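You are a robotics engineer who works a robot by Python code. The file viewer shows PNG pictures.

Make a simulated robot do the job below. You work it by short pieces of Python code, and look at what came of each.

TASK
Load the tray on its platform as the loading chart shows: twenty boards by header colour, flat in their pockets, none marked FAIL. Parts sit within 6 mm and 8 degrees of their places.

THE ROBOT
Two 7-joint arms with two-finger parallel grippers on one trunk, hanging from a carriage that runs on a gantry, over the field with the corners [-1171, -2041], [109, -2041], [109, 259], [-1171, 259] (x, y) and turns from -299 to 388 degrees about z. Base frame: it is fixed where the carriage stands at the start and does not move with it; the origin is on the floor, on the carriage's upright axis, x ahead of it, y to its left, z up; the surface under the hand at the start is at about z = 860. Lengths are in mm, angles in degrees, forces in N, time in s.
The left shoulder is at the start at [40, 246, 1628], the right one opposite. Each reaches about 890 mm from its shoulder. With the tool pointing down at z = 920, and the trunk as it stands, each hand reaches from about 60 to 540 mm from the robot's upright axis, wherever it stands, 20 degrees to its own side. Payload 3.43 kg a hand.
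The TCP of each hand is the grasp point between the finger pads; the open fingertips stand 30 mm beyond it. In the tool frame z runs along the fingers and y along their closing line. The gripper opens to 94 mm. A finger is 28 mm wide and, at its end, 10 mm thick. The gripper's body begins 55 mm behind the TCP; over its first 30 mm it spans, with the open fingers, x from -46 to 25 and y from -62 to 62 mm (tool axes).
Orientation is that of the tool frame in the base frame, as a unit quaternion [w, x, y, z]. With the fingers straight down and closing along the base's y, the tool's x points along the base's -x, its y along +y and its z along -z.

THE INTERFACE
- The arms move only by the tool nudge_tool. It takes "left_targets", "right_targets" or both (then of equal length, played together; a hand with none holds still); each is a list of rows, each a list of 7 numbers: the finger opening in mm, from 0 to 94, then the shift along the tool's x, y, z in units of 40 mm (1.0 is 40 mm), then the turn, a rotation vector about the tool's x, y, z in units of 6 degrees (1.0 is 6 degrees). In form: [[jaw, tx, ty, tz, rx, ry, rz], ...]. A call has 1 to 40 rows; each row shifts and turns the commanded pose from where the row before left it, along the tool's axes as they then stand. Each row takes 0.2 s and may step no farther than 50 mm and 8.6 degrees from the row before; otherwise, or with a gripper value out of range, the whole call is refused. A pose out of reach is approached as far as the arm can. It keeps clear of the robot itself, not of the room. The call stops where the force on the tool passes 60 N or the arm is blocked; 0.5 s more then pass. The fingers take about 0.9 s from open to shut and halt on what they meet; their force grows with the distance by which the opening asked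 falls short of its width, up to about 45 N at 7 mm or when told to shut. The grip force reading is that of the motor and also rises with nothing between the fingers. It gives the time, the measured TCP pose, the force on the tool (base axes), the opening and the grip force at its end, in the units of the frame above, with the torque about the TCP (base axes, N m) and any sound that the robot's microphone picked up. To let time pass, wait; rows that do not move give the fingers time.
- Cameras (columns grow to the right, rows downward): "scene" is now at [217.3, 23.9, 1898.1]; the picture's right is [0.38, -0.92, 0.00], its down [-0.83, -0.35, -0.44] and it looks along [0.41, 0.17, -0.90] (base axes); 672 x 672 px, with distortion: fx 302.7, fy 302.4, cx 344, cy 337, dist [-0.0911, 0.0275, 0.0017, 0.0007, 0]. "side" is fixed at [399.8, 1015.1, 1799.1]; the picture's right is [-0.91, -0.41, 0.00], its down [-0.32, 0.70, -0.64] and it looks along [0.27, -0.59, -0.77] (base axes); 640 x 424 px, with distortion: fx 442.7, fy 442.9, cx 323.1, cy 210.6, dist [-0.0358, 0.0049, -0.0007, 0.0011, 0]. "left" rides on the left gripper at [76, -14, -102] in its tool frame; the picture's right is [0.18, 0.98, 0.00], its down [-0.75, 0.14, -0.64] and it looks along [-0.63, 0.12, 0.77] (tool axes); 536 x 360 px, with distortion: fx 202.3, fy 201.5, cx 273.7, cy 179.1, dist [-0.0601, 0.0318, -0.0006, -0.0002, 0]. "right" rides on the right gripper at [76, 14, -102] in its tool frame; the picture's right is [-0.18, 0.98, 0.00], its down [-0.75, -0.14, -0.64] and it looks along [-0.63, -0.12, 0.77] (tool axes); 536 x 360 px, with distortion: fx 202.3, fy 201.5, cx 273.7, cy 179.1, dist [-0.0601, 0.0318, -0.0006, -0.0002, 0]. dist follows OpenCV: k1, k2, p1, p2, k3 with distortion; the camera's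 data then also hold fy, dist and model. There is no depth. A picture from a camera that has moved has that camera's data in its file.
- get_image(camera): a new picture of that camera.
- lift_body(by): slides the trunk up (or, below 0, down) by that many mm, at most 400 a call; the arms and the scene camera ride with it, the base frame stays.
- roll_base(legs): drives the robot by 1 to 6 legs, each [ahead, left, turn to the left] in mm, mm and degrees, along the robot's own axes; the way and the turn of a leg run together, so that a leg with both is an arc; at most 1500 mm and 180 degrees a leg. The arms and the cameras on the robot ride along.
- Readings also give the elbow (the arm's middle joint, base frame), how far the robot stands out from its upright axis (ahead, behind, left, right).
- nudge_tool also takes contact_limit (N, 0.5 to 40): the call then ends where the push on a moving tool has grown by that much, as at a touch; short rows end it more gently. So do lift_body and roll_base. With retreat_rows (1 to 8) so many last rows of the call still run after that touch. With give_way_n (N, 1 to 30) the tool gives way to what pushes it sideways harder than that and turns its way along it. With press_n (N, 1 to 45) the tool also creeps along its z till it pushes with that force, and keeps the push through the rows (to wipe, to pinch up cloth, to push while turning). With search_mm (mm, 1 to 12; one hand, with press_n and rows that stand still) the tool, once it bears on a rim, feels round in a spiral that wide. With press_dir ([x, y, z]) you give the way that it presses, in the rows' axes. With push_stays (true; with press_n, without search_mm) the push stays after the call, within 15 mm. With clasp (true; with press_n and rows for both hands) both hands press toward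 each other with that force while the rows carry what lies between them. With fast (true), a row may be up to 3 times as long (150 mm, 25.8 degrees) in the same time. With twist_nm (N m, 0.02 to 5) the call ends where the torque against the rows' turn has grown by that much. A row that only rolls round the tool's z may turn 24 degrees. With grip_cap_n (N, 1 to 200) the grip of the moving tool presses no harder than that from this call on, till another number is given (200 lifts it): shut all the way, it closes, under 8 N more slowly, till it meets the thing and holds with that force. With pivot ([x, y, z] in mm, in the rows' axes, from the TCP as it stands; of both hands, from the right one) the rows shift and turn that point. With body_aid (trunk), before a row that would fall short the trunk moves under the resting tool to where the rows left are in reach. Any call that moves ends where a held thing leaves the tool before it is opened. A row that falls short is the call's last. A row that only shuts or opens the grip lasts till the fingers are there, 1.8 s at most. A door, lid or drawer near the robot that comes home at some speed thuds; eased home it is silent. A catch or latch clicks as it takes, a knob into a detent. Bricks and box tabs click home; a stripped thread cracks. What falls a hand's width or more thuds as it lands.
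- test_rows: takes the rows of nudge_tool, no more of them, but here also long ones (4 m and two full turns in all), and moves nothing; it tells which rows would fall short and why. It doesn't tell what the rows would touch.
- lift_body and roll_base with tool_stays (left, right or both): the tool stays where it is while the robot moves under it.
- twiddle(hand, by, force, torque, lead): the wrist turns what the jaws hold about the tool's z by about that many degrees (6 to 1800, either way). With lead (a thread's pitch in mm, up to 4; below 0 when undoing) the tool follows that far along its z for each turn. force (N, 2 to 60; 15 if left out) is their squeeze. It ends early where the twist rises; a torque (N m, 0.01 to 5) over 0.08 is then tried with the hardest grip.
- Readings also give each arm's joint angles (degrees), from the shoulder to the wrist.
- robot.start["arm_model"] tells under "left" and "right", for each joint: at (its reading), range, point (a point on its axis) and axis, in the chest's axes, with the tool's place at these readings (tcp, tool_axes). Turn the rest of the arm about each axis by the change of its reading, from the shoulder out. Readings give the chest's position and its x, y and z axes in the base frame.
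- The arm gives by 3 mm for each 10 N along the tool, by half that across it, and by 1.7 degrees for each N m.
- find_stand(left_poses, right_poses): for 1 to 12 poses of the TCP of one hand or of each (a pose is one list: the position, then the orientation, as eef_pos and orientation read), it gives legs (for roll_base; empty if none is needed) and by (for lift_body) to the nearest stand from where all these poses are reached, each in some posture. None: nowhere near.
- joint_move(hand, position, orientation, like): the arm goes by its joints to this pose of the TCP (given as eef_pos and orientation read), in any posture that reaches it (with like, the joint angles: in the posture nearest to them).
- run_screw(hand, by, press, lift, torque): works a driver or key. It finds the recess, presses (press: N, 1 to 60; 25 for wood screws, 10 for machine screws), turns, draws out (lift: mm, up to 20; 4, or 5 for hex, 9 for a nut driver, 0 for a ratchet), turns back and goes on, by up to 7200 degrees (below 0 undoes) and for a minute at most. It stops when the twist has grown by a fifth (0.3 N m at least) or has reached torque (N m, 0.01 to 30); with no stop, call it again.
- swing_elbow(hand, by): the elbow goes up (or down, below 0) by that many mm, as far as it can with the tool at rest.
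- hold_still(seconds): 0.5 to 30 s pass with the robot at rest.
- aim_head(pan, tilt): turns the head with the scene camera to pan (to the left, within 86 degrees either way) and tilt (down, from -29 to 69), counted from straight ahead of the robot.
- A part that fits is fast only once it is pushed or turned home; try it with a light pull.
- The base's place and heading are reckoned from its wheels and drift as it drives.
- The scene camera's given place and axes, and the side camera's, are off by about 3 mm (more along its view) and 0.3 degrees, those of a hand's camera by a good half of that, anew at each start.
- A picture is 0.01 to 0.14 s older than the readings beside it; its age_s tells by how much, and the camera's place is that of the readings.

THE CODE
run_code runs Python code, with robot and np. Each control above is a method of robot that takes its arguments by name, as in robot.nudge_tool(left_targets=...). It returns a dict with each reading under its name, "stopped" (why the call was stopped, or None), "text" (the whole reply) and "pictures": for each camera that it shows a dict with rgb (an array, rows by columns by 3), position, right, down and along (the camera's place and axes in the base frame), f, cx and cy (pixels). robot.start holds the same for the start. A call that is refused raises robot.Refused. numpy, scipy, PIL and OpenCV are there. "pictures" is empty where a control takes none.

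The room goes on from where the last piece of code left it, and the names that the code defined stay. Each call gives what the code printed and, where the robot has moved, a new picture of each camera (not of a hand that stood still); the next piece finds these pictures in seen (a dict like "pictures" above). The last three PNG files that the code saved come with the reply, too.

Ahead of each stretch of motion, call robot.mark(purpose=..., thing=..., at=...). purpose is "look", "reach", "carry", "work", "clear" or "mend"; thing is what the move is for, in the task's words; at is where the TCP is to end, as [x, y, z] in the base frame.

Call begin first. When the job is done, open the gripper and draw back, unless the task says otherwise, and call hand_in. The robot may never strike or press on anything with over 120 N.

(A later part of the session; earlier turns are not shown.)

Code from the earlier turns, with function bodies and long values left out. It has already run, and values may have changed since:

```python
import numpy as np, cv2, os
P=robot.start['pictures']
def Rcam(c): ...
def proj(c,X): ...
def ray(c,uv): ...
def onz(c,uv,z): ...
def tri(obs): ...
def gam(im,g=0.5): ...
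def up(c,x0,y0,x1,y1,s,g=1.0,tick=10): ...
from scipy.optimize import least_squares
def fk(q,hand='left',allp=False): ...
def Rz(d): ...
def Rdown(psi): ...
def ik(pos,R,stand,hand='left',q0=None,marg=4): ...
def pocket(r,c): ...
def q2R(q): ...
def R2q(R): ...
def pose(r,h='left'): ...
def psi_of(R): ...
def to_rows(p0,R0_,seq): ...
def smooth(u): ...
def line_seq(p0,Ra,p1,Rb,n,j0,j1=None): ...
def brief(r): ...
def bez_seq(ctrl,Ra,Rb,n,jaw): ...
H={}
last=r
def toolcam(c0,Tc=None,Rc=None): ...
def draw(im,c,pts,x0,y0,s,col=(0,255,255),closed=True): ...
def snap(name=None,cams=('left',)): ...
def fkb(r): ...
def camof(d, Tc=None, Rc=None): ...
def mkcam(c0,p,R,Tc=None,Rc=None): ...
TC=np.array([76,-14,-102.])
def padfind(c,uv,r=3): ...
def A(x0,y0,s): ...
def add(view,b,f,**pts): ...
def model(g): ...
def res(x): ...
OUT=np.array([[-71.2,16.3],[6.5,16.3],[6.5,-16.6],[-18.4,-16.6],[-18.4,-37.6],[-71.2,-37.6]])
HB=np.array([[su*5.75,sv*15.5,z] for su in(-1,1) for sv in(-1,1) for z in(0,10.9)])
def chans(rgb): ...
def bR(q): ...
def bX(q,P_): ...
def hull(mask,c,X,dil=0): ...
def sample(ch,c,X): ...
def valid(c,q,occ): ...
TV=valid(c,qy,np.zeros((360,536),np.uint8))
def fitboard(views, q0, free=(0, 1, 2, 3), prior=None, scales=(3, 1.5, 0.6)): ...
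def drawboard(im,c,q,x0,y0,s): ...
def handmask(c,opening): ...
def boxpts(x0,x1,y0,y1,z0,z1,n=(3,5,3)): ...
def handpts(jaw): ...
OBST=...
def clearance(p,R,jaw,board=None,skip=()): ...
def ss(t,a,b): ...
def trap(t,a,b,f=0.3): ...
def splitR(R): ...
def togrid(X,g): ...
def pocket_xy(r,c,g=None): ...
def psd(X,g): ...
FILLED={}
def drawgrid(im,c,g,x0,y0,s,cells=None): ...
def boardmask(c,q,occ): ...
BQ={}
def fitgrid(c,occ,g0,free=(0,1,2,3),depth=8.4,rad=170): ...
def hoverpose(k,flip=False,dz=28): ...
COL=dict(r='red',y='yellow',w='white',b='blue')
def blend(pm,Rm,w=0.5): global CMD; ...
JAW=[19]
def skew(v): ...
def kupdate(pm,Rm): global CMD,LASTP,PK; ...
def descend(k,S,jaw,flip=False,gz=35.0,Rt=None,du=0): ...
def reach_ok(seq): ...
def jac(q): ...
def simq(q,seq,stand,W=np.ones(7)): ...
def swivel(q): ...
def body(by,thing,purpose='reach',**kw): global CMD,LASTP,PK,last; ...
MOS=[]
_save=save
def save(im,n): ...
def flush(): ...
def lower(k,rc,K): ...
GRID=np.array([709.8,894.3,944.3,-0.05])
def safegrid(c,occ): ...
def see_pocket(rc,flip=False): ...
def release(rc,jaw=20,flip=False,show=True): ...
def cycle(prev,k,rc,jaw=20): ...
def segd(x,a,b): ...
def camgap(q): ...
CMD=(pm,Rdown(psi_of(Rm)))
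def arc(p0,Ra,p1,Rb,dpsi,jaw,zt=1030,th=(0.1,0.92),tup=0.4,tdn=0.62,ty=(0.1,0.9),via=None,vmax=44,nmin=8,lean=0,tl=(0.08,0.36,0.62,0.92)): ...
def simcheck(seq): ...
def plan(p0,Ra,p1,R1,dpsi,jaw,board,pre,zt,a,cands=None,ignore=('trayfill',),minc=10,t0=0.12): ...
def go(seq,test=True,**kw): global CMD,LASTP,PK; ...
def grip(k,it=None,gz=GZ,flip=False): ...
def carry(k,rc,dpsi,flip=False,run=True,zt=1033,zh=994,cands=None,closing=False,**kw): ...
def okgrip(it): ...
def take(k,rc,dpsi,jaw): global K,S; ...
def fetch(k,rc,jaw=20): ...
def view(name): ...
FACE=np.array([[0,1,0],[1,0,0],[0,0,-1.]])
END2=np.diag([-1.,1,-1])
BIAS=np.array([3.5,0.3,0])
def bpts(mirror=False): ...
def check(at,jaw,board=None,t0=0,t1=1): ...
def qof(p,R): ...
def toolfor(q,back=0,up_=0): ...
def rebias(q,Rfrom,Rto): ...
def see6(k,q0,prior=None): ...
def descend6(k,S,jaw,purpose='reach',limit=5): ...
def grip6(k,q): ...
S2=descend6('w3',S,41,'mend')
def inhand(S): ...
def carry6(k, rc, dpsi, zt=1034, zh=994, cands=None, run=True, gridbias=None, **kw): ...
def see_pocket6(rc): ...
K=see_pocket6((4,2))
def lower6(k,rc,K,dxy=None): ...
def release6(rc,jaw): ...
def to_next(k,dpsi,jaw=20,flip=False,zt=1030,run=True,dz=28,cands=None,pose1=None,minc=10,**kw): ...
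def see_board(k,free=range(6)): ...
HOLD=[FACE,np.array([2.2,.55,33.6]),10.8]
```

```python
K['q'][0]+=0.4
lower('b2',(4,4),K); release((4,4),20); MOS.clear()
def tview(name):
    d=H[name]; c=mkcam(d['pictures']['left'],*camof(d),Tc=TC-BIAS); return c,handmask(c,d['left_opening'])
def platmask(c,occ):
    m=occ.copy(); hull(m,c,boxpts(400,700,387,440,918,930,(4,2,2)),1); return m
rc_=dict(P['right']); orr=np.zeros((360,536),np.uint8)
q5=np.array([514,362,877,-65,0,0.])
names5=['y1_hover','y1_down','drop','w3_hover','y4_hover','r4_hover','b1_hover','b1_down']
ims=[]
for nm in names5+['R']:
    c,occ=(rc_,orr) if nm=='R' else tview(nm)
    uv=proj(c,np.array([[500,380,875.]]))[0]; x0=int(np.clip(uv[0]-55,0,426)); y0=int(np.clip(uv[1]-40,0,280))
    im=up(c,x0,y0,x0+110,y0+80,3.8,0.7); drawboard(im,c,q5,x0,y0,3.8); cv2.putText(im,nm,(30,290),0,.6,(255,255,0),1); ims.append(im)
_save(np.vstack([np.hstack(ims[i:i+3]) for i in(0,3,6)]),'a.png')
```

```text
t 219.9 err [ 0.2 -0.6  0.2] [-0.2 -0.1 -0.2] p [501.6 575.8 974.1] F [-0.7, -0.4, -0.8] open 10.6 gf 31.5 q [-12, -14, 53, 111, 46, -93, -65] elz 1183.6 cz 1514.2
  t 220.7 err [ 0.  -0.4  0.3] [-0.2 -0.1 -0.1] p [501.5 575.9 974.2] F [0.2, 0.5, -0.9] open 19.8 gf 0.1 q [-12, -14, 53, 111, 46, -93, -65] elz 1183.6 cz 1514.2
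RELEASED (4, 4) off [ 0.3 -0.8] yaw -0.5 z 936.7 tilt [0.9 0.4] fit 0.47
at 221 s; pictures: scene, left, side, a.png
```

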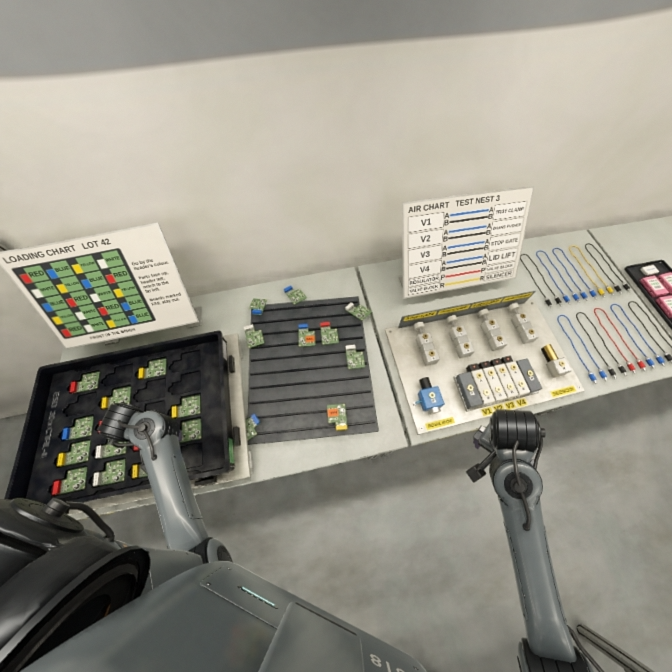

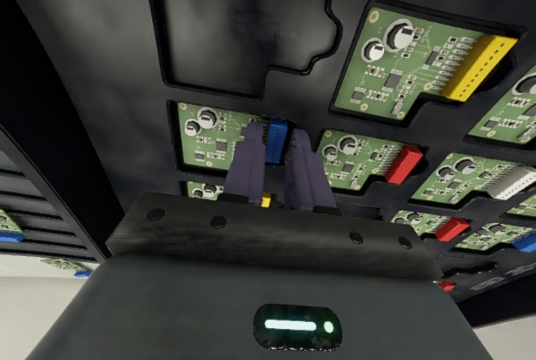

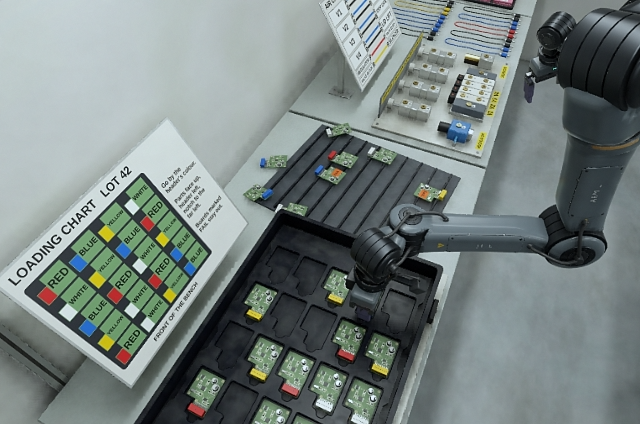

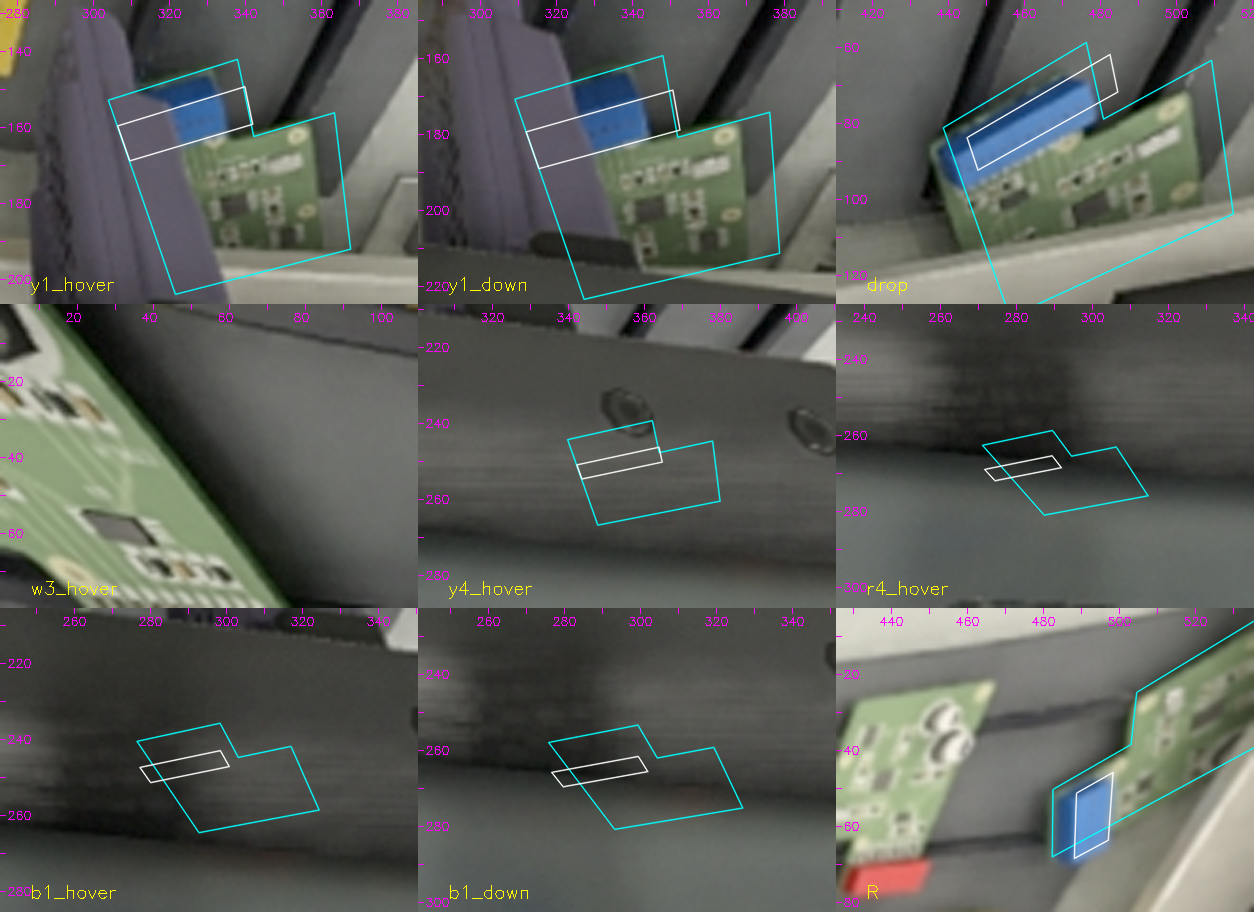

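```python
V=[]
for nm in('y1_hover','y1_down','drop'):
    c,occ=tview(nm); V.append((c,platmask(c,occ)))
q0=np.array([519,363,877,-65,-3,0.])
for v in V+[(rc_,orr)]:
    q,e=fitboard([v],q0,free=range(6)); print(q.round(1),round(e,2))
q5,e=fitboard(V,q0,free=range(6)); print('all',q5.round(1),e); print(bX(q5,np.c_[OUT,np.zeros(6)]).round(1)); print(bX(q5,HB[1::2]).round(1))
def line3(c,y,z,im,x0,y0,s,col):
    draw(im,c,[[x_,y,z] for x_ in np.linspace(400,800,30)],x0,y0,s,col,False)
ims=[]
for nm,box in(('y1_hover',(290,125,420,215)),('drop',(400,50,530,140)),('drop',(220,105,350,195)),('b2_hover',(200,0,330,90))):
    c,_=tview(nm); im=up(c,*box,4.6,0.7); drawboard(im,c,q5,box[0],box[1],4.6)
    line3(c,387,927,im,box[0],box[1],4.6,(255,0,0)); line3(c,387,917,im,box[0],box[1],4.6,(0,0,255)); line3(c,421,979,im,box[0],box[1],4.6,(255,255,0)); ims.append(im)
_save(np.vstack([np.hstack(ims[:2]),np.hstack(ims[2:])]),'a.png')
```

```text
[534.5 341.8 935.1 -56.1 -27.1  16. ] 1.06
[521.4 359.9 881.3 -68.   -0.3   0.4] 0.57
[519.9 364.1 884.  -66.8  -0.8   0.4] 0.57
[512.9 355.  883.6 -69.8   1.1   6.7] 0.75
all [518.4 365.3 879.2 -66.4  -6.8  -4.2] 0.9481064513723513
[[504.4 436.3 869.6]
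 [536.  365.9 878.8]
 [505.9 352.8 881.2]
 [495.8 375.3 878.2]
 [476.6 367.  879.8]
 [455.2 414.8 873.5]]
[[502.1 365.8 890.4]
 [530.5 378.2 888.2]
 [506.8 355.4 891.8]
 [535.1 367.8 889.6]]
at 221 s; pictures: a.png
```

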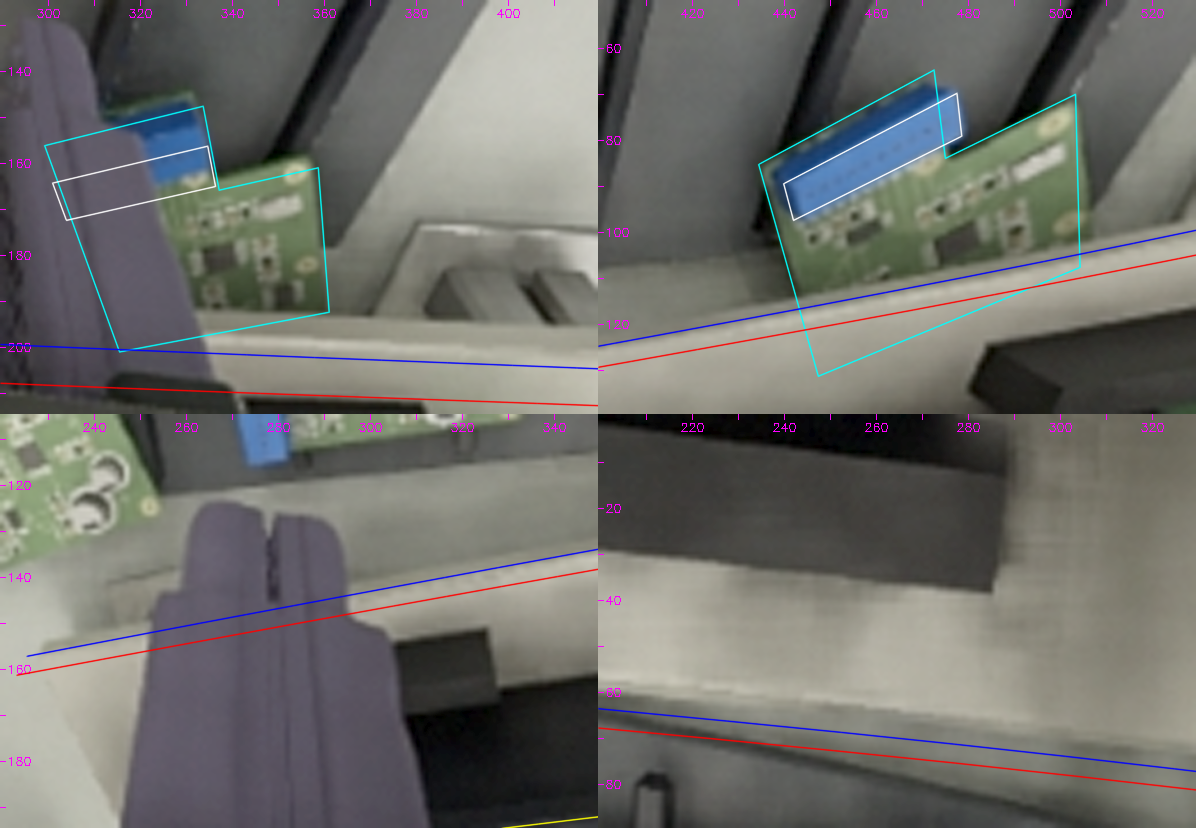

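```python
def edge_yz(obs):
    A_=[];b_=[]
    for nm,uv in obs:
        c,_=tview(nm); d=ray(c,uv)[0]; p=c['position']; n=np.array([d[2],-d[1]]); n/=np.linalg.norm(n); A_.append(n); b_.append(n@p[1:])
    s=np.linalg.lstsq(np.array(A_),np.array(b_),rcond=None)[0]; return s.round(1),(np.array(A_)@s-b_).round(1)
print('top',edge_yz([('b2_hover',(260,64.5)),('b2_hover',(310,69.5)),('y1_hover',(360,199.3)),('y1_hover',(400,201.5))]))
print('bottom',edge_yz([('b2_hover',(260,64.5)),('y1_hover',(360,193.6))]))
def fithead(views,q0,free=(0,1,3),col='b'):
    q=np.array(q0,float); free=list(free); pre=[]
    for c,occ in views:
        f=c['rgb'].astype(float); bl=np.clip(((f[...,2]-np.maximum(f[...,0],f[...,1]))/(f.max(-1)+10)-0.05)/0.22,0,1)
        uv=proj(c,bX(q,HB)); x0,y0=np.maximum(uv.min(0).astype(int)-14,1); x1,y1=np.minimum(uv.max(0).astype(int)+14,[535,359])
        ys,xs=np.mgrid[y0:y1,x0:x1]; k=occ[ys,xs]==0; pre.append((c,np.c_[xs[k],ys[k]].astype(float),bl[ys,xs][k]))
    from scipy.spatial import ConvexHull
    for w in(2.5,0.7):
        def f(y):
            qq=q.copy(); qq[free]=y; o=[]
            for c,xy,b in pre:
                E=ConvexHull(proj(c,bX(qq,HB))).equations; sd=(xy@E[:,:2].T+E[:,2]).max(1); o.append(1/(1+np.exp(np.clip(sd/w,-30,30)))-b)
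            return np.concatenate(o)
        s=least_squares(f,q[free],diff_step=None); q[free]=s.x
    return q,float(np.sqrt(np.mean(s.fun**2)))
H['hi2']=H['stand_hi']
VV_=[tview(n) for n in('r1_hover','r1_down','r1_up','y1_hover','y1_down','stand_hi')]
for v in VV_:
    q,e=fithead([v],[520,363,877,-67,0,0]); print(q.round(1),round(e,2))
q5,e=fithead(VV_,[520,363,877,-67,0,0],free=range(6)); print(q5.round(1),e)
q,e=fitboard([V[1]],[520,363,877,-67,0,0],free=(0,1,3,4,5)); print(q.round(1),e)
q,e=fitboard([V[0]],q,free=(0,1,3,4,5),scales=(1.5,.6)); print(q.round(1),e)
```

```text
top (array([388.7, 911.7]), array([-0.1,  0.1, -0.3,  0.3]))
bottom (array([387.4, 905. ]), array([-0., -0.]))
[518.9 363.  877.  -67.    0.    0. ] 0.13
[519.6 363.1 877.  -66.3   0.    0. ] 0.1
[519.2 363.4 877.  -66.    0.    0. ] 0.1
[518.4 364.8 877.  -63.5   0.    0. ] 0.08
[518.9 365.  877.  -60.6   0.    0. ] 0.1
[519.8 363.6 877.  -66.1   0.    0. ] 0.08
[519.9 365.3 879.6 -65.2  10.    9.7] 0.08688367551589782
[519.9 362.8 877.  -67.5   1.7  -0.4] 0.5501207067460818
[518.3 367.8 877.  -65.7  -9.7  -8. ] 0.938431364000211
at 221 s; pictures: none, as the robot has not moved
```

```python
OBST['plat']=(355,812,388.3,1035,903,913); OBST['platblock']=(450,720,403,425,903,935)
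HOLD=[END2,np.array([11.5,.5,34.0]),30]
q5t=np.array([519.4,363.2,877,-66.7,0,0]); R5=toolfor(q5t)[1]
q5=q5t.copy(); q5[:3]+=R5@BIAS
pg,Rg=toolfor(q5); print(pg,{k:round(v,1) for k,v in clearance(pg,Rg,40).items() if v<30})
to_next('b5',-67,jaw=40,pose1=toolfor(q5,back=30),minc=8,th=(0.1,0.75),ty=(0.1,0.75),tup=0.32,tdn=0.62,nmin=14)
def seehead(k,q0):
    d=snap(k+'_hover'); pm,Rm=camof(d); c=mkcam(d['pictures']['left'],pm,Rm); occ=handmask(c,last['left_opening'])
    q,e=fithead([(c,occ)],q0); print('HEAD',q.round(1),(q-q0).round(1),round(e,2),'in tool',(Rm.T@(q[:3]-pm)).round(1))
    im=up(c,190,50,370,180,5,0.7); drawboard(im,c,q,190,50,5); _save(im,'s.png'); return q,e,pm,Rm
S=seehead('b5',q5)
```

```text
[522.38067474 355.77331985 911.        ] {'plat': 5.8, 'platblock': 19.7, 'wallR': 16.1, 'trayfill': 29.7, 'mat': -9.0}
PATH 16 (0, 0) 0 gap 90 end [-21, -7, 12, 108, 23, -86, -68] {'plat': (8, 1.0), 'platblock': (21, 1.0), 'wallR': (20, 0.58), 'trayfill': (9, 0.12), 'mat': (21, 0.99)}
  t 224.3 err [1.  1.9 0.4] [-0.1  0.1  0.1] p [523.4 357.7 941.4] F [-0.6, -0.3, 0.5] open 39.8 gf 0.0 q [-21, -7, 13, 108, 23, -86, -68] elz 1189.1 cz 1514.6
HEAD [519.2 366.6 877.  -66.    0.    0. ] [0.9 0.1 0.  0.7 0.  0. ] 0.07 in tool [10.8  0.5 64.9]
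at 224 s; pictures: scene, left, side, s.png
```

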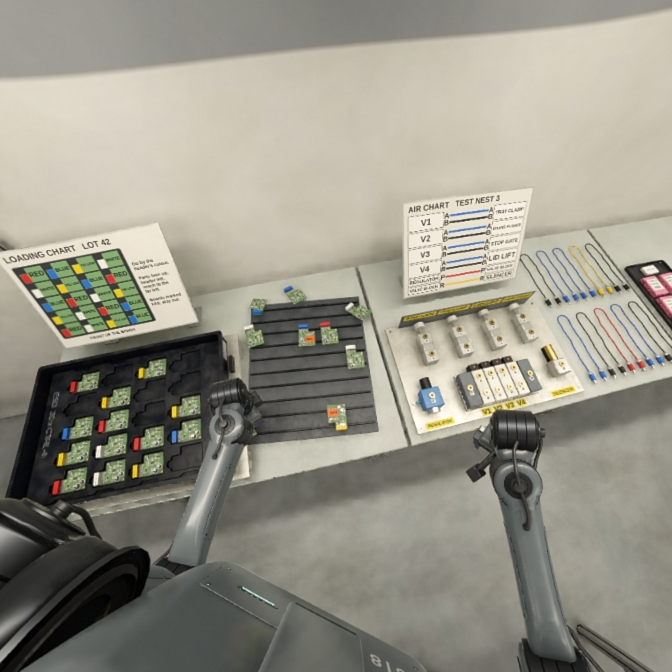

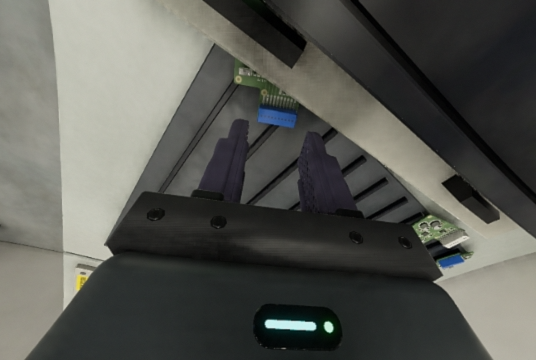

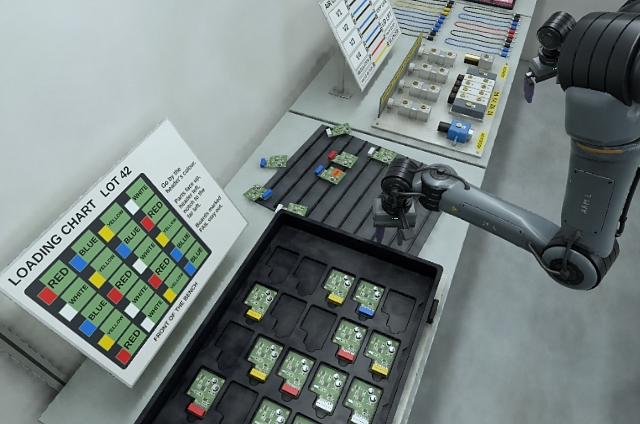

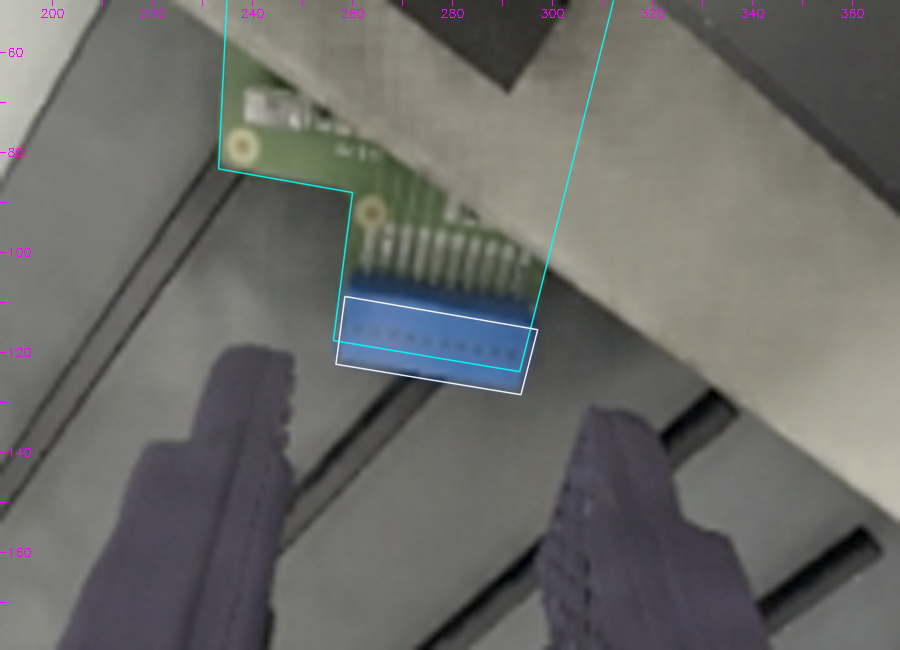

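```python
see6_=see6
see6=lambda k,q,prior=None: seehead(k,q)
S2=descend6('b5',S,40,limit=4)
it=S2[3].T@(S2[0][:3]-S2[2]); assert np.abs(it-HOLD[1]).max()<3 and last['stopped'] is None
S3=grip6('b5',S2[0])
see6=see6_
HOLD[1]=S3[3].T@(S3[0][:3]-S3[2])
p0,Ra=CMD; o=np.array([0.25,-0.97,0])
seqA=[(0,p0+o*a+[0,0,b],Ra) for a,b in((0,3),(3,7),(14,8),(32,8),(52,9),(68,14),(76,26))]
print([min((round(v),k) for k,v in clearance(p,R,30,False).items() if k!='mat') for _,p,R in seqA])
R1=Rz(90)@HOLD[0].T; p1=np.r_[pocket_xy(1,2),994-33.6]+(R1-Rdown(0))@BIAS-R1@HOLD[1]
seq=plan(seqA[-1][1],Ra,p1,R1,157,0,False,seqA,1034,dict(th=(0.08,0.95),tup=0.26,tdn=0.72,ty=(0.02,0.92),vmax=47),ignore=('trayfill','mat'),t0=0)
```

```text
t 226.2 err [-0.2 -0.6  0.4] [-0.1  0.1 -0.1] p [523.  355.1 910.7] F [0.5, 0.1, -0.4] open 39.8 gf 0.0 q [-19, -9, 15, 102, 21, -81, -69] elz 1187.6 cz 1514.6
HEAD [518.7 366.6 877.  -65.4   0.    0. ] [-0.5 -0.   0.   0.6  0.   0. ] 0.1 in tool [12.5  0.1 33.9]
  t 226.9 err [-0.2 -0.5  0.2] [-0.1  0.1 -0.1] p [523.  355.1 910.6] F [-0.5, 0.9, -0.1] open 29.8 gf 27.2 q [-19, -9, 15, 102, 21, -81, -69] elz 1187.6 cz 1514.6
HEAD [519.3 366.6 877.  -65.7   0.    0. ] [ 0.6  0.   0.  -0.3  0.   0. ] 0.07 in tool [12.3  0.6 33.9]
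rel rot [-0.1  0.1 -0.3]
[(8, 'plat'), (11, 'plat'), (17, 'wallR'), (20, 'plat'), (19, 'plat'), (21, 'plat'), (23, 'plat')]
PATH 34 (50, 0) 7 gap 71 end [23, 37, 73, 38, 51, -74, -1] {'plat': (23, 0.0), 'wallR': (11, 0.37), 'wallF': (21, 0.88), 'trayfill': (6, 1.0), 'mat': (11, 0.0)}
at 227 s; pictures: scene, left, side, s.png
```

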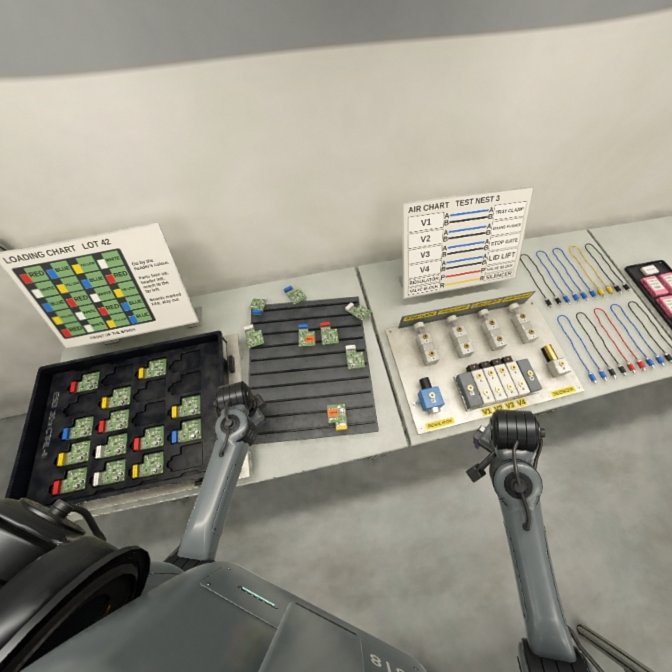

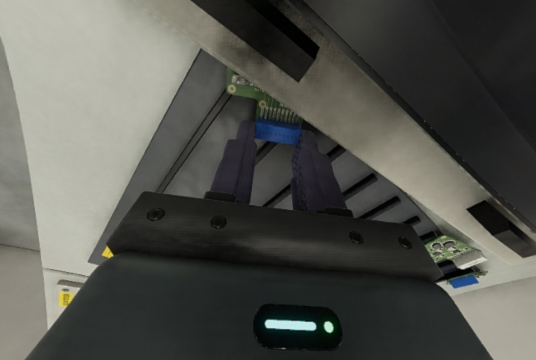

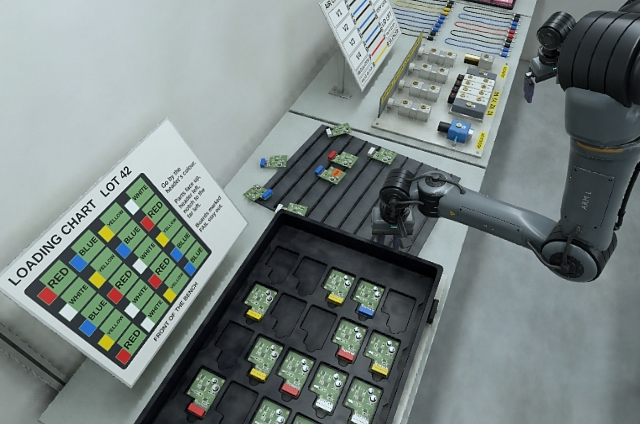

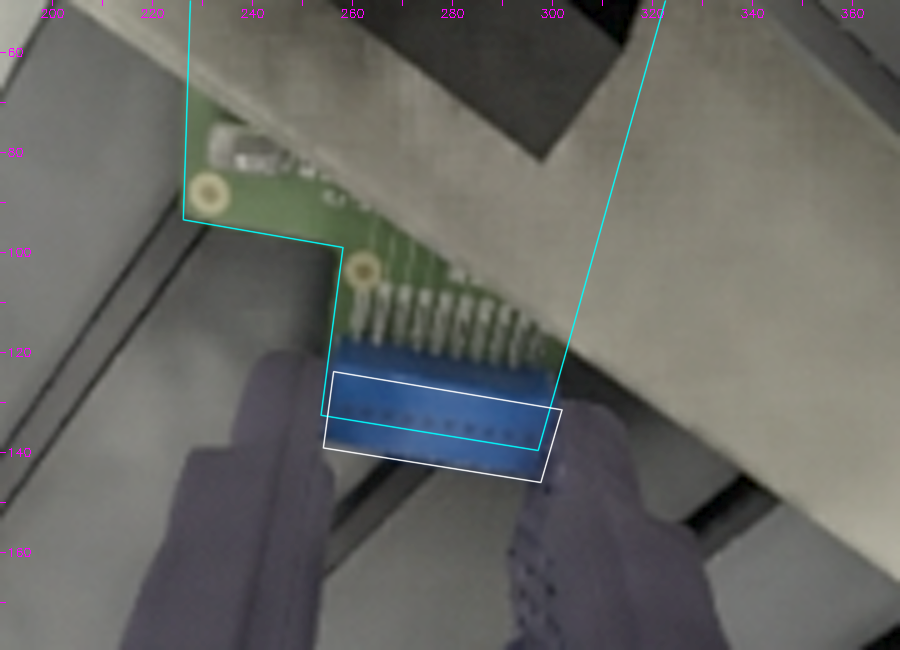

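```python
seq=plan(seqA[-1][1],Ra,p1,R1,157,0,False,seqA,1040,dict(th=(0.1,0.95),tup=0.26,tdn=0.72,ty=(0.02,0.92),vmax=47),ignore=('trayfill','mat'),t0=0,minc=15)
robot.mark(purpose='carry',thing='board with blue header, row 1 column 2',at=[float(p1[0]),float(p1[1]),974.])
r=go(seq,test=False); assert r['stopped'] is None
K=see_pocket6((1,2))
```

```text
PATH 34 (0, 0) 12 gap 76 end [23, 37, 73, 38, 50, -74, 0] {'plat': (23, 0.0), 'wallR': (16, 0.46), 'wallF': (21, 0.95), 'trayfill': (6, 1.0), 'mat': (11, 0.0)}
  t 234.1 err [ 0.2 -1.2 -0.3] [ 0.2  0.1 -0.1] p [713.9 795.5 994. ] F [-0.2, -0.3, 0.2] open 29.7 gf 36.3 q [23, 37, 73, 38, 50, -74, 0] elz 1282.5 cz 1514.8
HELD [714.3 783.9 960.4  90.1  -0.3   0.1] [714.3 783.9 959.8  90.1   0.7   0.2] in tool [12.2  0.2 34.3] fit 0.37 0.36 | prior [713.  890.5 944.3  -0. ] grid [713.4 891.6 944.3  -0. ] 0.76 11687 | off [ 0.8 -1.5]
at 234 s; pictures: scene, left, side, s.png
```

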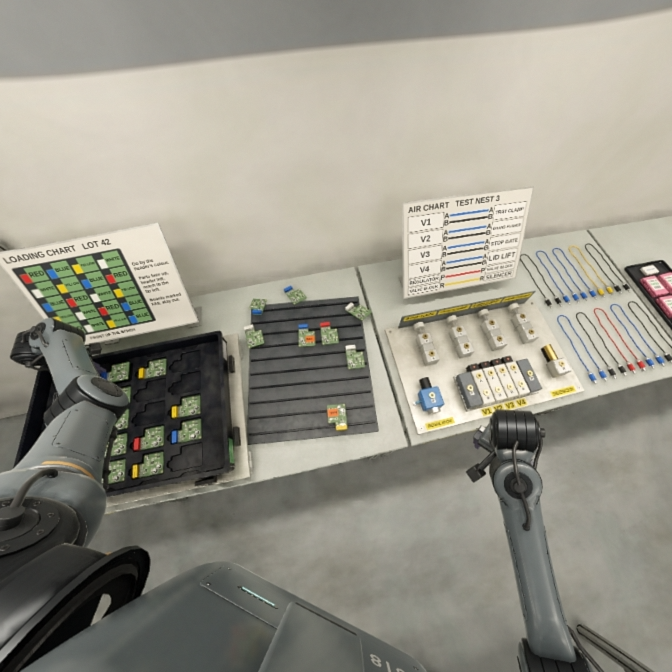

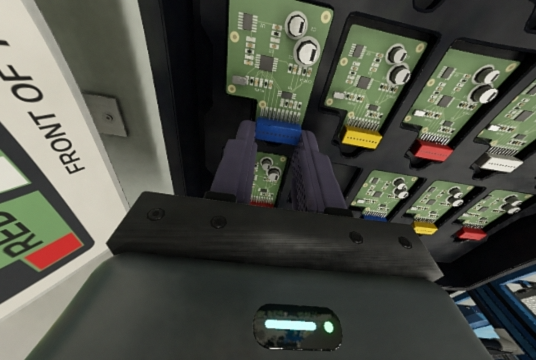

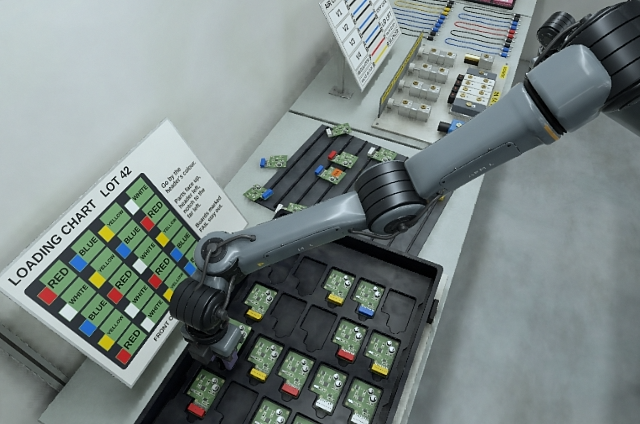

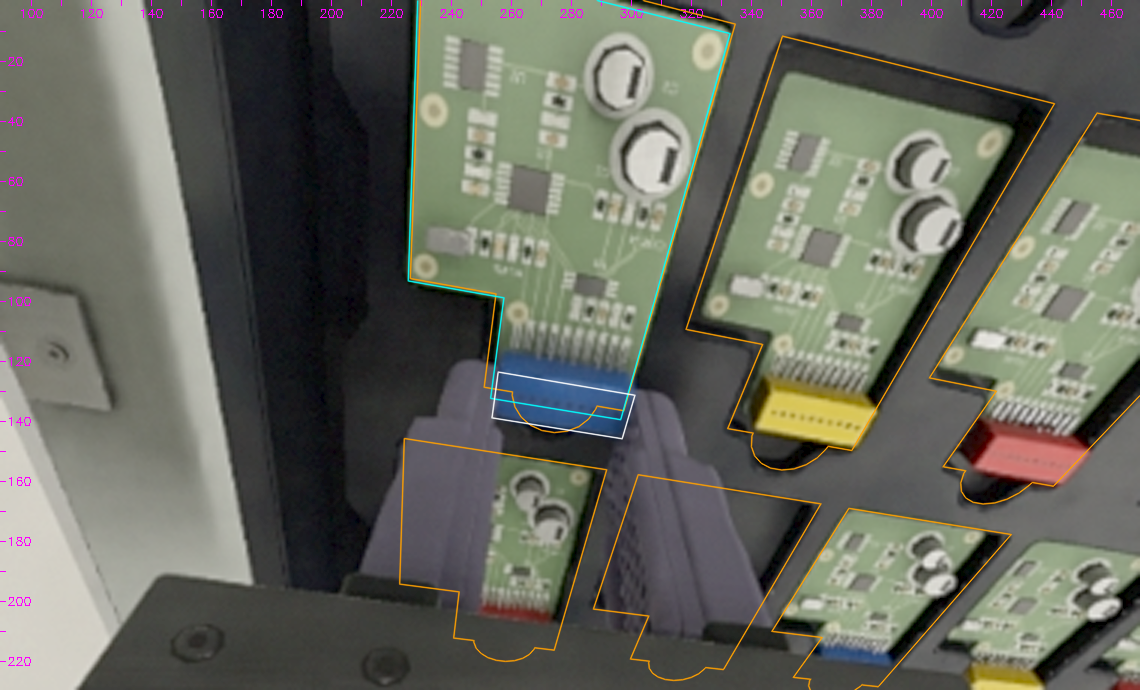

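```python
lower6('b5',(1,2),K); release6((1,2),38)
TQ={}
def vis(c,occ,q): return (valid(c,q,occ)&TV).sum()/TV.sum()
cand=[n for n in H if n.endswith('_hover') or n.endswith('_down') or n in('stand_hi','stand_lo','hov13','hov34','hov44')]
VW={n:tview(n) for n in cand if 'left' in H[n]['pictures']}
sc0=dict(H['stand_lo']['pictures']['scene'])
for k,q0 in dict(w4=[834,357,877,6.5,0,0],b3=[886,322,879,165,-12,0],b4=[960,208,866,22,3,0],w5=[838,6,879,37,-10,0],r5=[789,102,877,-4.5,0,0],w2=[686,36,877,-5,0,0]).items():
    q0=np.array(q0,float); L_=[]
    for n,(c,occ) in VW.items():
        v=vis(c,occ,q0); dd=q0[:3]-c['position']; dist=np.linalg.norm(dd)
        if v>0.6: L_.append((v*abs(dd[2])/dist/dist**2,n))
    L_=[n for _,n in sorted(L_)[::-1][:3]]
    print(k,L_)
    for n in L_:
        q,e=fitboard([VW[n]],q0,free=range(6),prior=[20,20,6,20,20,20]); print('   ',n,q.round(1),round(e,2))
    q,e=fitboard([VW[n] for n in L_],q0,free=range(6)); TQ[k]=q; print('  all',q.round(1),round(e,2),bX(q,np.c_[OUT,np.zeros(6)])[:,2].round(1))
```

```text
d [ -1.1   0.7 -20.3] -0.2
  t 235.6 err [ 0.3 -0.6  1.6] [ 0.3 -0.   0.1] p [713.  796.6 975.5] F [0.3, -0.2, 0.0] open 29.7 gf 35.1 q [23, 38, 75, 34, 46, -70, 3] elz 1290.1 cz 1514.8
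  t 236.3 err [ 0.1 -0.6 -1.2] [0.3 0.  0.1] p [712.8 796.5 973.1] F [-0.2, 0.2, 0.5] open 37.9 gf 0.1 q [23, 38, 76, 34, 45, -70, 3] elz 1290.1 cz 1514.8
RELEASED (1, 2) off [0.1 0.1] yaw 0.1 z 936.7 tilt [ 0.2 -1. ] fit 0.4
w4 ['b2_down', 'b2_hover', 'y3_down']
    b2_down [834.4 357.  876.5   6.4  -0.4  -0.5] 0.4
    b2_hover [833.8 356.3 878.    6.6  -0.7  -0.4] 0.35
    y3_down [834.2 356.3 878.5   6.5  -0.2  -1. ] 0.34
  all [834.7 356.4 876.6   6.8  -1.4  -1.7] 0.45 [874.4 876.3 877.3 876.7 877.3 876. ]
b3 ['b2_hover', 'w3_down', 'y4_hover']
    b2_hover [886.8 323.2 883.5 161.1 -14.6   2.3] 0.57
    w3_down [886.7 324.1 880.8 162.  -13.7   2.3] 0.65
    y4_hover [891.7 325.2 879.  162.  -13.9   2.1] 0.77
  all [886.7 322.8 881.9 161.4 -14.1   2. ] 0.76 [865.2 884.1 882.9 876.9 876.2 863.3]
b4 ['y3_hover', 'y3_down', 'y2_hover']
    y3_hover [967.6 207.5 867.2  22.4   3.8   2.3] 0.55
    y3_down [967.  206.9 868.3  22.7   3.8   2.6] 0.62
    y2_hover [958.5 212.8 872.5  23.7   3.    3. ] 0.66
  all [966.4 208.  868.6  22.9   3.2   2.6] 0.66 [873.3 868.9 867.4 868.8 867.9 870.8]
w5 ['w3_hover', 'w3_dn_hover', 'w3_gr_hover']
    w3_hover [853.2 -15.2 872.7  33.9 -11.1   7.5] 0.97
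    w3_dn_hover [846.5  -3.5 875.1  35.3  -5.2   6.6] 0.92
    w3_gr_hover [839.3   5.4 877.7  36.3  -4.5   7.2] 0.92
  all [847.9  -6.5 873.6  35.3  -5.1   7. ] 0.96 [869.3 876.2 872.1 869.9 867.4 862.7]
r5 ['y5_hover', 'w3_hover', 'w3_gr_hover']
    y5_hover [788.3 100.7 876.6  -5.1   0.5  -1.1] 0.35
    w3_hover [788.  100.9 878.1  -5.1   0.1  -0.6] 0.45
    w3_gr_hover [787.9 102.3 877.5  -5.1   0.3  -0.3] 0.51
  all [788.3 100.9 877.3  -4.9  -0.   -0.7] 0.51 [877.  877.1 877.5 877.5 877.8 877.7]
w2 ['w1_down', 'w1_hover', 'r3_hover']
    w1_down [685.8  35.6 877.5  -5.3   0.3  -0.6] 0.37
    w1_hover [687.   35.4 877.8  -5.2   0.3  -0.6] 0.34
    r3_hover [685.4  35.5 878.4  -5.3  -0.3   0.2] 0.4
  all [686.2  35.4 877.8  -5.3  -0.   -0.3] 0.43 [877.7 877.7 877.9 877.9 878.1 878. ]
at 236 s; pictures: scene, left, side, s.png
```

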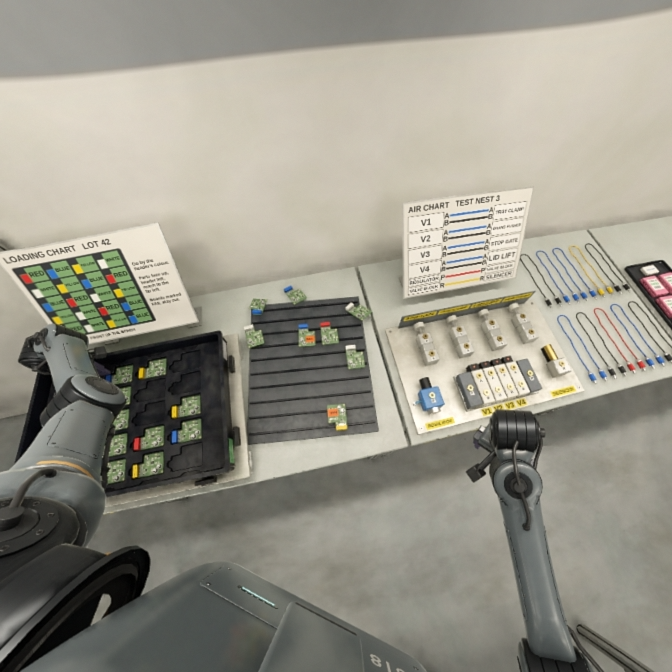

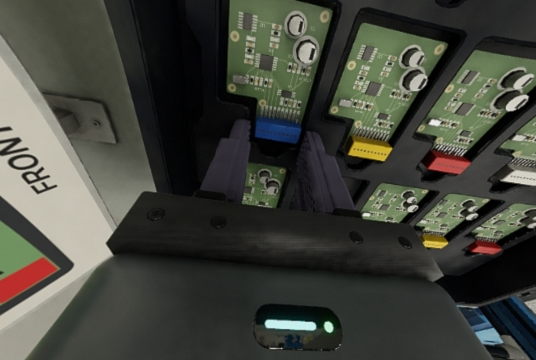

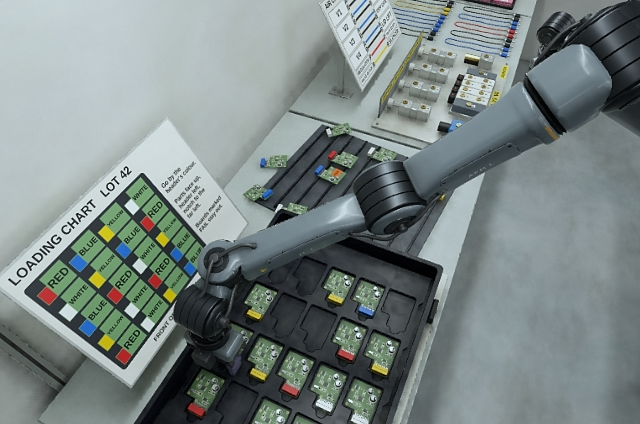

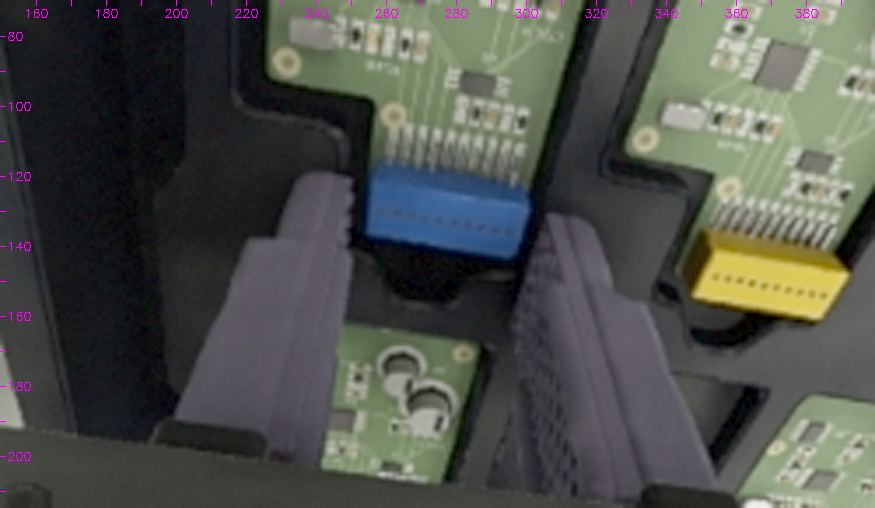

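```python
HOLD=[FACE,np.array([2.2,.55,33.6]),10.8]
for k in('w4','w2','r5'):
    q=TQ[k].copy(); q[2]=877; q[4:]=0; q[:3]+=Rdown(q[3]-90)@BIAS; BQ[k]=q
try:
    p1,R1=hoverpose('w4'); p1[2]+=85
    to_next('w4',-173,jaw=20,pose1=(p1,R1),zt=1030,ty=(0.08,0.98),th=(0.1,0.98),tup=0.25)
    body(-85,'board with white header')
    take('w4',(2,1),-83,20)
    cycle(('w4',(2,1)),'w2',(3,3))
finally: flush()
```

```text
((0, 0), 0, 'close', {'wallR': (20, 0.76), 'wallF': (20, 0.76), 'trayfill': (17, 0.12), 'chartlo': (-1, 0.69), 'charthi': (-7, 0.67)})
   ((0, 0), 7, 'close', {'wallR': (18, 0.73), 'wallF': (18, 0.72), 'trayfill': (17, 0.12), 'chartlo': (1, 0.69), 'charthi': (-1, 0.69)})
   ((0, 0), 12, 'close', {'wallR': (17, 0.73), 'wallF': (16, 0.58), 'trayfill': (17, 0.12), 'chartlo': (1, 0.67), 'charthi': (6, 0.69)})
   ((50, 0), 7, 'close', {'wallF': (18, 0.4), 'trayfill': (17, 0.12), 'chartlo': (-34, 0.64), 'charthi': (-34, 0.66)})
   ((50, 0), 12, 'close', {'wallF': (17, 0.4), 'trayfill': (17, 0.12), 'chartlo': (-34, 0.64), 'charthi': (-26, 0.66)})
   ((100, 0), 0, 'close', {'wallF': (20, 0.37), 'trayfill': (17, 0.12), 'chartlo': (-36, 0.43), 'charthi': (-60, 0.55)})
   ((100, 0), 12, 'close', {'wallF': (17, 0.36), 'trayfill': (17, 0.12), 'chartlo': (-36, 0.43), 'charthi': (-59, 0.61)})
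   ((0, 0), 17, 'close', {'wallR': (17, 0.73), 'wallF': (15, 0.69), 'trayfill': (17, 0.12), 'chartlo': (-1, 0.67), 'charthi': (14, 0.69)})
   ((160, 0), 0, 'close', {'wallF': (18, 0.22), 'trayfill': (17, 0.12), 'wall': (3, 0.64), 'chartlo': (-36, 0.39), 'charthi': (-60, 0.42)})
   ((160, 0), 12, 'close', {'wallF': (16, 0.31), 'trayfill': (17, 0.12), 'wall': (22, 0.66), 'chartlo': (-36, 0.4), 'charthi': (-60, 0.45)})
Traceback (most recent call last):
  File "code67", line 7, in <module>
    to_next('w4',-173,jaw=20,pose1=(p1,R1),zt=1030,ty=(0.08,0.98),th=(0.1,0.98),tup=0.25)
    ~~~~~~~^^^^^^^^^^^^^^^^^^^^^^^^^^^^^^^^^^^^^^^^^^^^^^^^^^^^^^^^^^^^^^^^^^^^^^^^^^^^^^
  File "code59", line 5, in to_next
    seq=plan(*CMD,p1,R1,dpsi,jaw,None,[],zt,a,cands,minc=minc)
  File "code49", line 39, in plan
    raise RuntimeError('no path')
RuntimeError: no path
at 236 s; pictures: none, as the robot has not moved
```

```python
CANDS=[((0,0),0,0),((0,0),7,3),((-60,0),0,0),((-60,0),7,3),((-110,0),0,0),((-110,0),7,3),((0,0),12,8),((50,0),7,3),((50,0),12,8),((100,0),0,0),((-110,0),12,8),((0,0),17,14)]
OBST['chartlo']=(818,900,478,935,860,1080); OBST['charthi']=(870,1000,478,935,1000,1250)
try:
    to_next('w4',-173,jaw=20,pose1=(p1,R1),zt=1030,ty=(0.08,0.98),th=(0.1,0.98),tup=0.25)
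    body(-85,'board with white header')
    take('w4',(2,1),-83,20)
    cycle(('w4',(2,1)),'w2',(3,3))
finally: flush()
```

```text
PATH 29 (-110, 0) 7 gap 79 end [28, 13, 23, 61, 6, -91, -81] {'wallR': (18, 0.76), 'wallF': (19, 0.78), 'trayfill': (17, 0.12), 'chartlo': (18, 0.78)}
  t 242.2 err [-0.9 -0.8  0.4] [0.3 0.  0. ] p [ 833.3  357.1 1025.9] F [0.4, 0.4, 0.2] open 19.8 gf 0.0 q [28, 14, 23, 60, 5, -91, -80] elz 1239.5 cz 1514.6
t 243.8 stop None p [834.4 357.5 939.3] psi -83.19 zaxis [ 0.003  0.003 -1.   ] F [0.1, 0.2, -0.3] open 19.8 gf 0.1 q [28.1, 13.4, 22.7, 60.2, 9.2, -91.2, -83.4] el [473.5, 400.3, 1153.1] chest [104.5, 251.6, 1429.0]
SEEN w4 [833.7 360.  875.4   6.4   0.    0. ] moved [-0.9  0.  -1.6 -0.4] tilt [-0.3  0.1] fit 0.32
  t 245.2 err [ 0.6 -0.1  1.2] [ 0.2  0.  -0.1] p [833.7 357.8 909.6] F [0.0, 0.8, -0.4] open 19.8 gf 0.1 q [29, 13, 24, 55, 8, -86, -83] elz 1155.0 cz 1428.9
DOWN w4 in tool [ 2.2  0.3 33.3] fit 0.38
  t 246.0 err [ 0.1 -0.1  0.6] [ 0.2  0.  -0.1] p [833.4 357.8 909.4] F [-0.4, 0.7, 0.2] open 10.8 gf 29.9 q [28, 13, 24, 55, 8, -86, -83] elz 1155.0 cz 1428.9
GRIP in tool [ 1.9  0.5 33.2] fit 0.41
   ((0, 0), 0, 'close', {'plat': (13, 0.13), 'wallR': (4, 0.27), 'wallF': (4, 0.27), 'trayfill': (6, 1.0), 'mat': (19, 0.12), 'chartlo': (2, 0.36), 'charthi': (-1, 0.39)})
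   ((0, 0), 7, 'close', {'plat': (13, 0.13), 'wallR': (5, 0.27), 'wallF': (5, 0.27), 'trayfill': (6, 1.0), 'mat': (19, 0.12), 'chartlo': (4, 0.36), 'charthi': (10, 0.37)})
   ((-60, 0), 0, 'gap', 96, [64.0, 36.0, 67.0, 42.0, 55.0, -0.0, 89.0])
   ((-60, 0), 7, 'close', {'plat': (13, 0.13), 'wallR': (4, 0.27), 'wallF': (4, 0.27), 'trayfill': (6, 1.0), 'mat': (19, 0.12), 'chartlo': (11, 0.3)})
   ((-110, 0), 0, 'gap', 95, [60.0, 33.0, 67.0, 33.0, 54.0, -2.0, 89.0])
   ((-110, 0), 7, 'close', {'plat': (13, 0.13), 'wallR': (3, 0.25), 'wallF': (3, 0.25), 'trayfill': (6, 1.0), 'mat': (19, 0.12), 'chartlo': (17, 0.16)})
   ((0, 0), 12, 'close', {'plat': (14, 0.13), 'wallR': (7, 0.27), 'wallF': (7, 0.27), 'trayfill': (6, 1.0), 'mat': (20, 0.12), 'chartlo': (4, 0.36), 'charthi': (17, 0.37)})
   ((50, 0), 7, 'close', {'plat': (13, 0.13), 'wallR': (7, 0.28), 'wallF': (7, 0.28), 'trayfill': (6, 1.0), 'mat': (19, 0.12), 'chartlo': (-26, 0.4), 'charthi': (-25, 0.42)})
   ((50, 0), 12, 'close', {'plat': (14, 0.13), 'wallR': (8, 0.3), 'wallF': (8, 0.28), 'trayfill': (6, 1.0), 'mat': (20, 0.12), 'chartlo': (-27, 0.4), 'charthi': (-19, 0.4)})
   ((100, 0), 0, 'close', {'plat': (13, 0.13), 'wallR': (10, 0.28), 'wallF': (10, 0.28), 'trayfill': (6, 1.0), 'mat': (19, 0.12), 'chartlo': (-41, 0.42), 'charthi': (-65, 0.43)})
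   ((-110, 0), 12, 'close', {'plat': (14, 0.13), 'wallR': (5, 0.25), 'wallF': (5, 0.25), 'trayfill': (6, 1.0), 'mat': (20, 0.12), 'chartlo': (18, 0.16)})
   ((0, 0), 17, 'close', {'plat': (14, 0.12), 'wallR': (9, 0.3), 'wallF': (10, 0.27), 'trayfill': (6, 1.0), 'mat': (22, 0.12), 'chartlo': (3, 0.37), 'charthi': (25, 0.36)})
Traceback (most recent call last):
  File "code68", line 7, in <module>
    take('w4',(2,1),-83,20)
    ~~~~^^^^^^^^^^^^^^^^^^^
  File "code52", line 33, in take
    carry(k,rc,-dpsi); K=see_pocket(rc)
    ~~~~~^^^^^^^^^^^^
  File "code52", line 22, in carry
    seq=plan(p0,Ra,p1,R1,dpsi,0,flip,[],zt,a,cands,ignore=('trayfill','mat'))
  File "code49", line 39, in plan
    raise RuntimeError('no path')
RuntimeError: no path
at 246 s; pictures: scene, right, left, side, m.png
```

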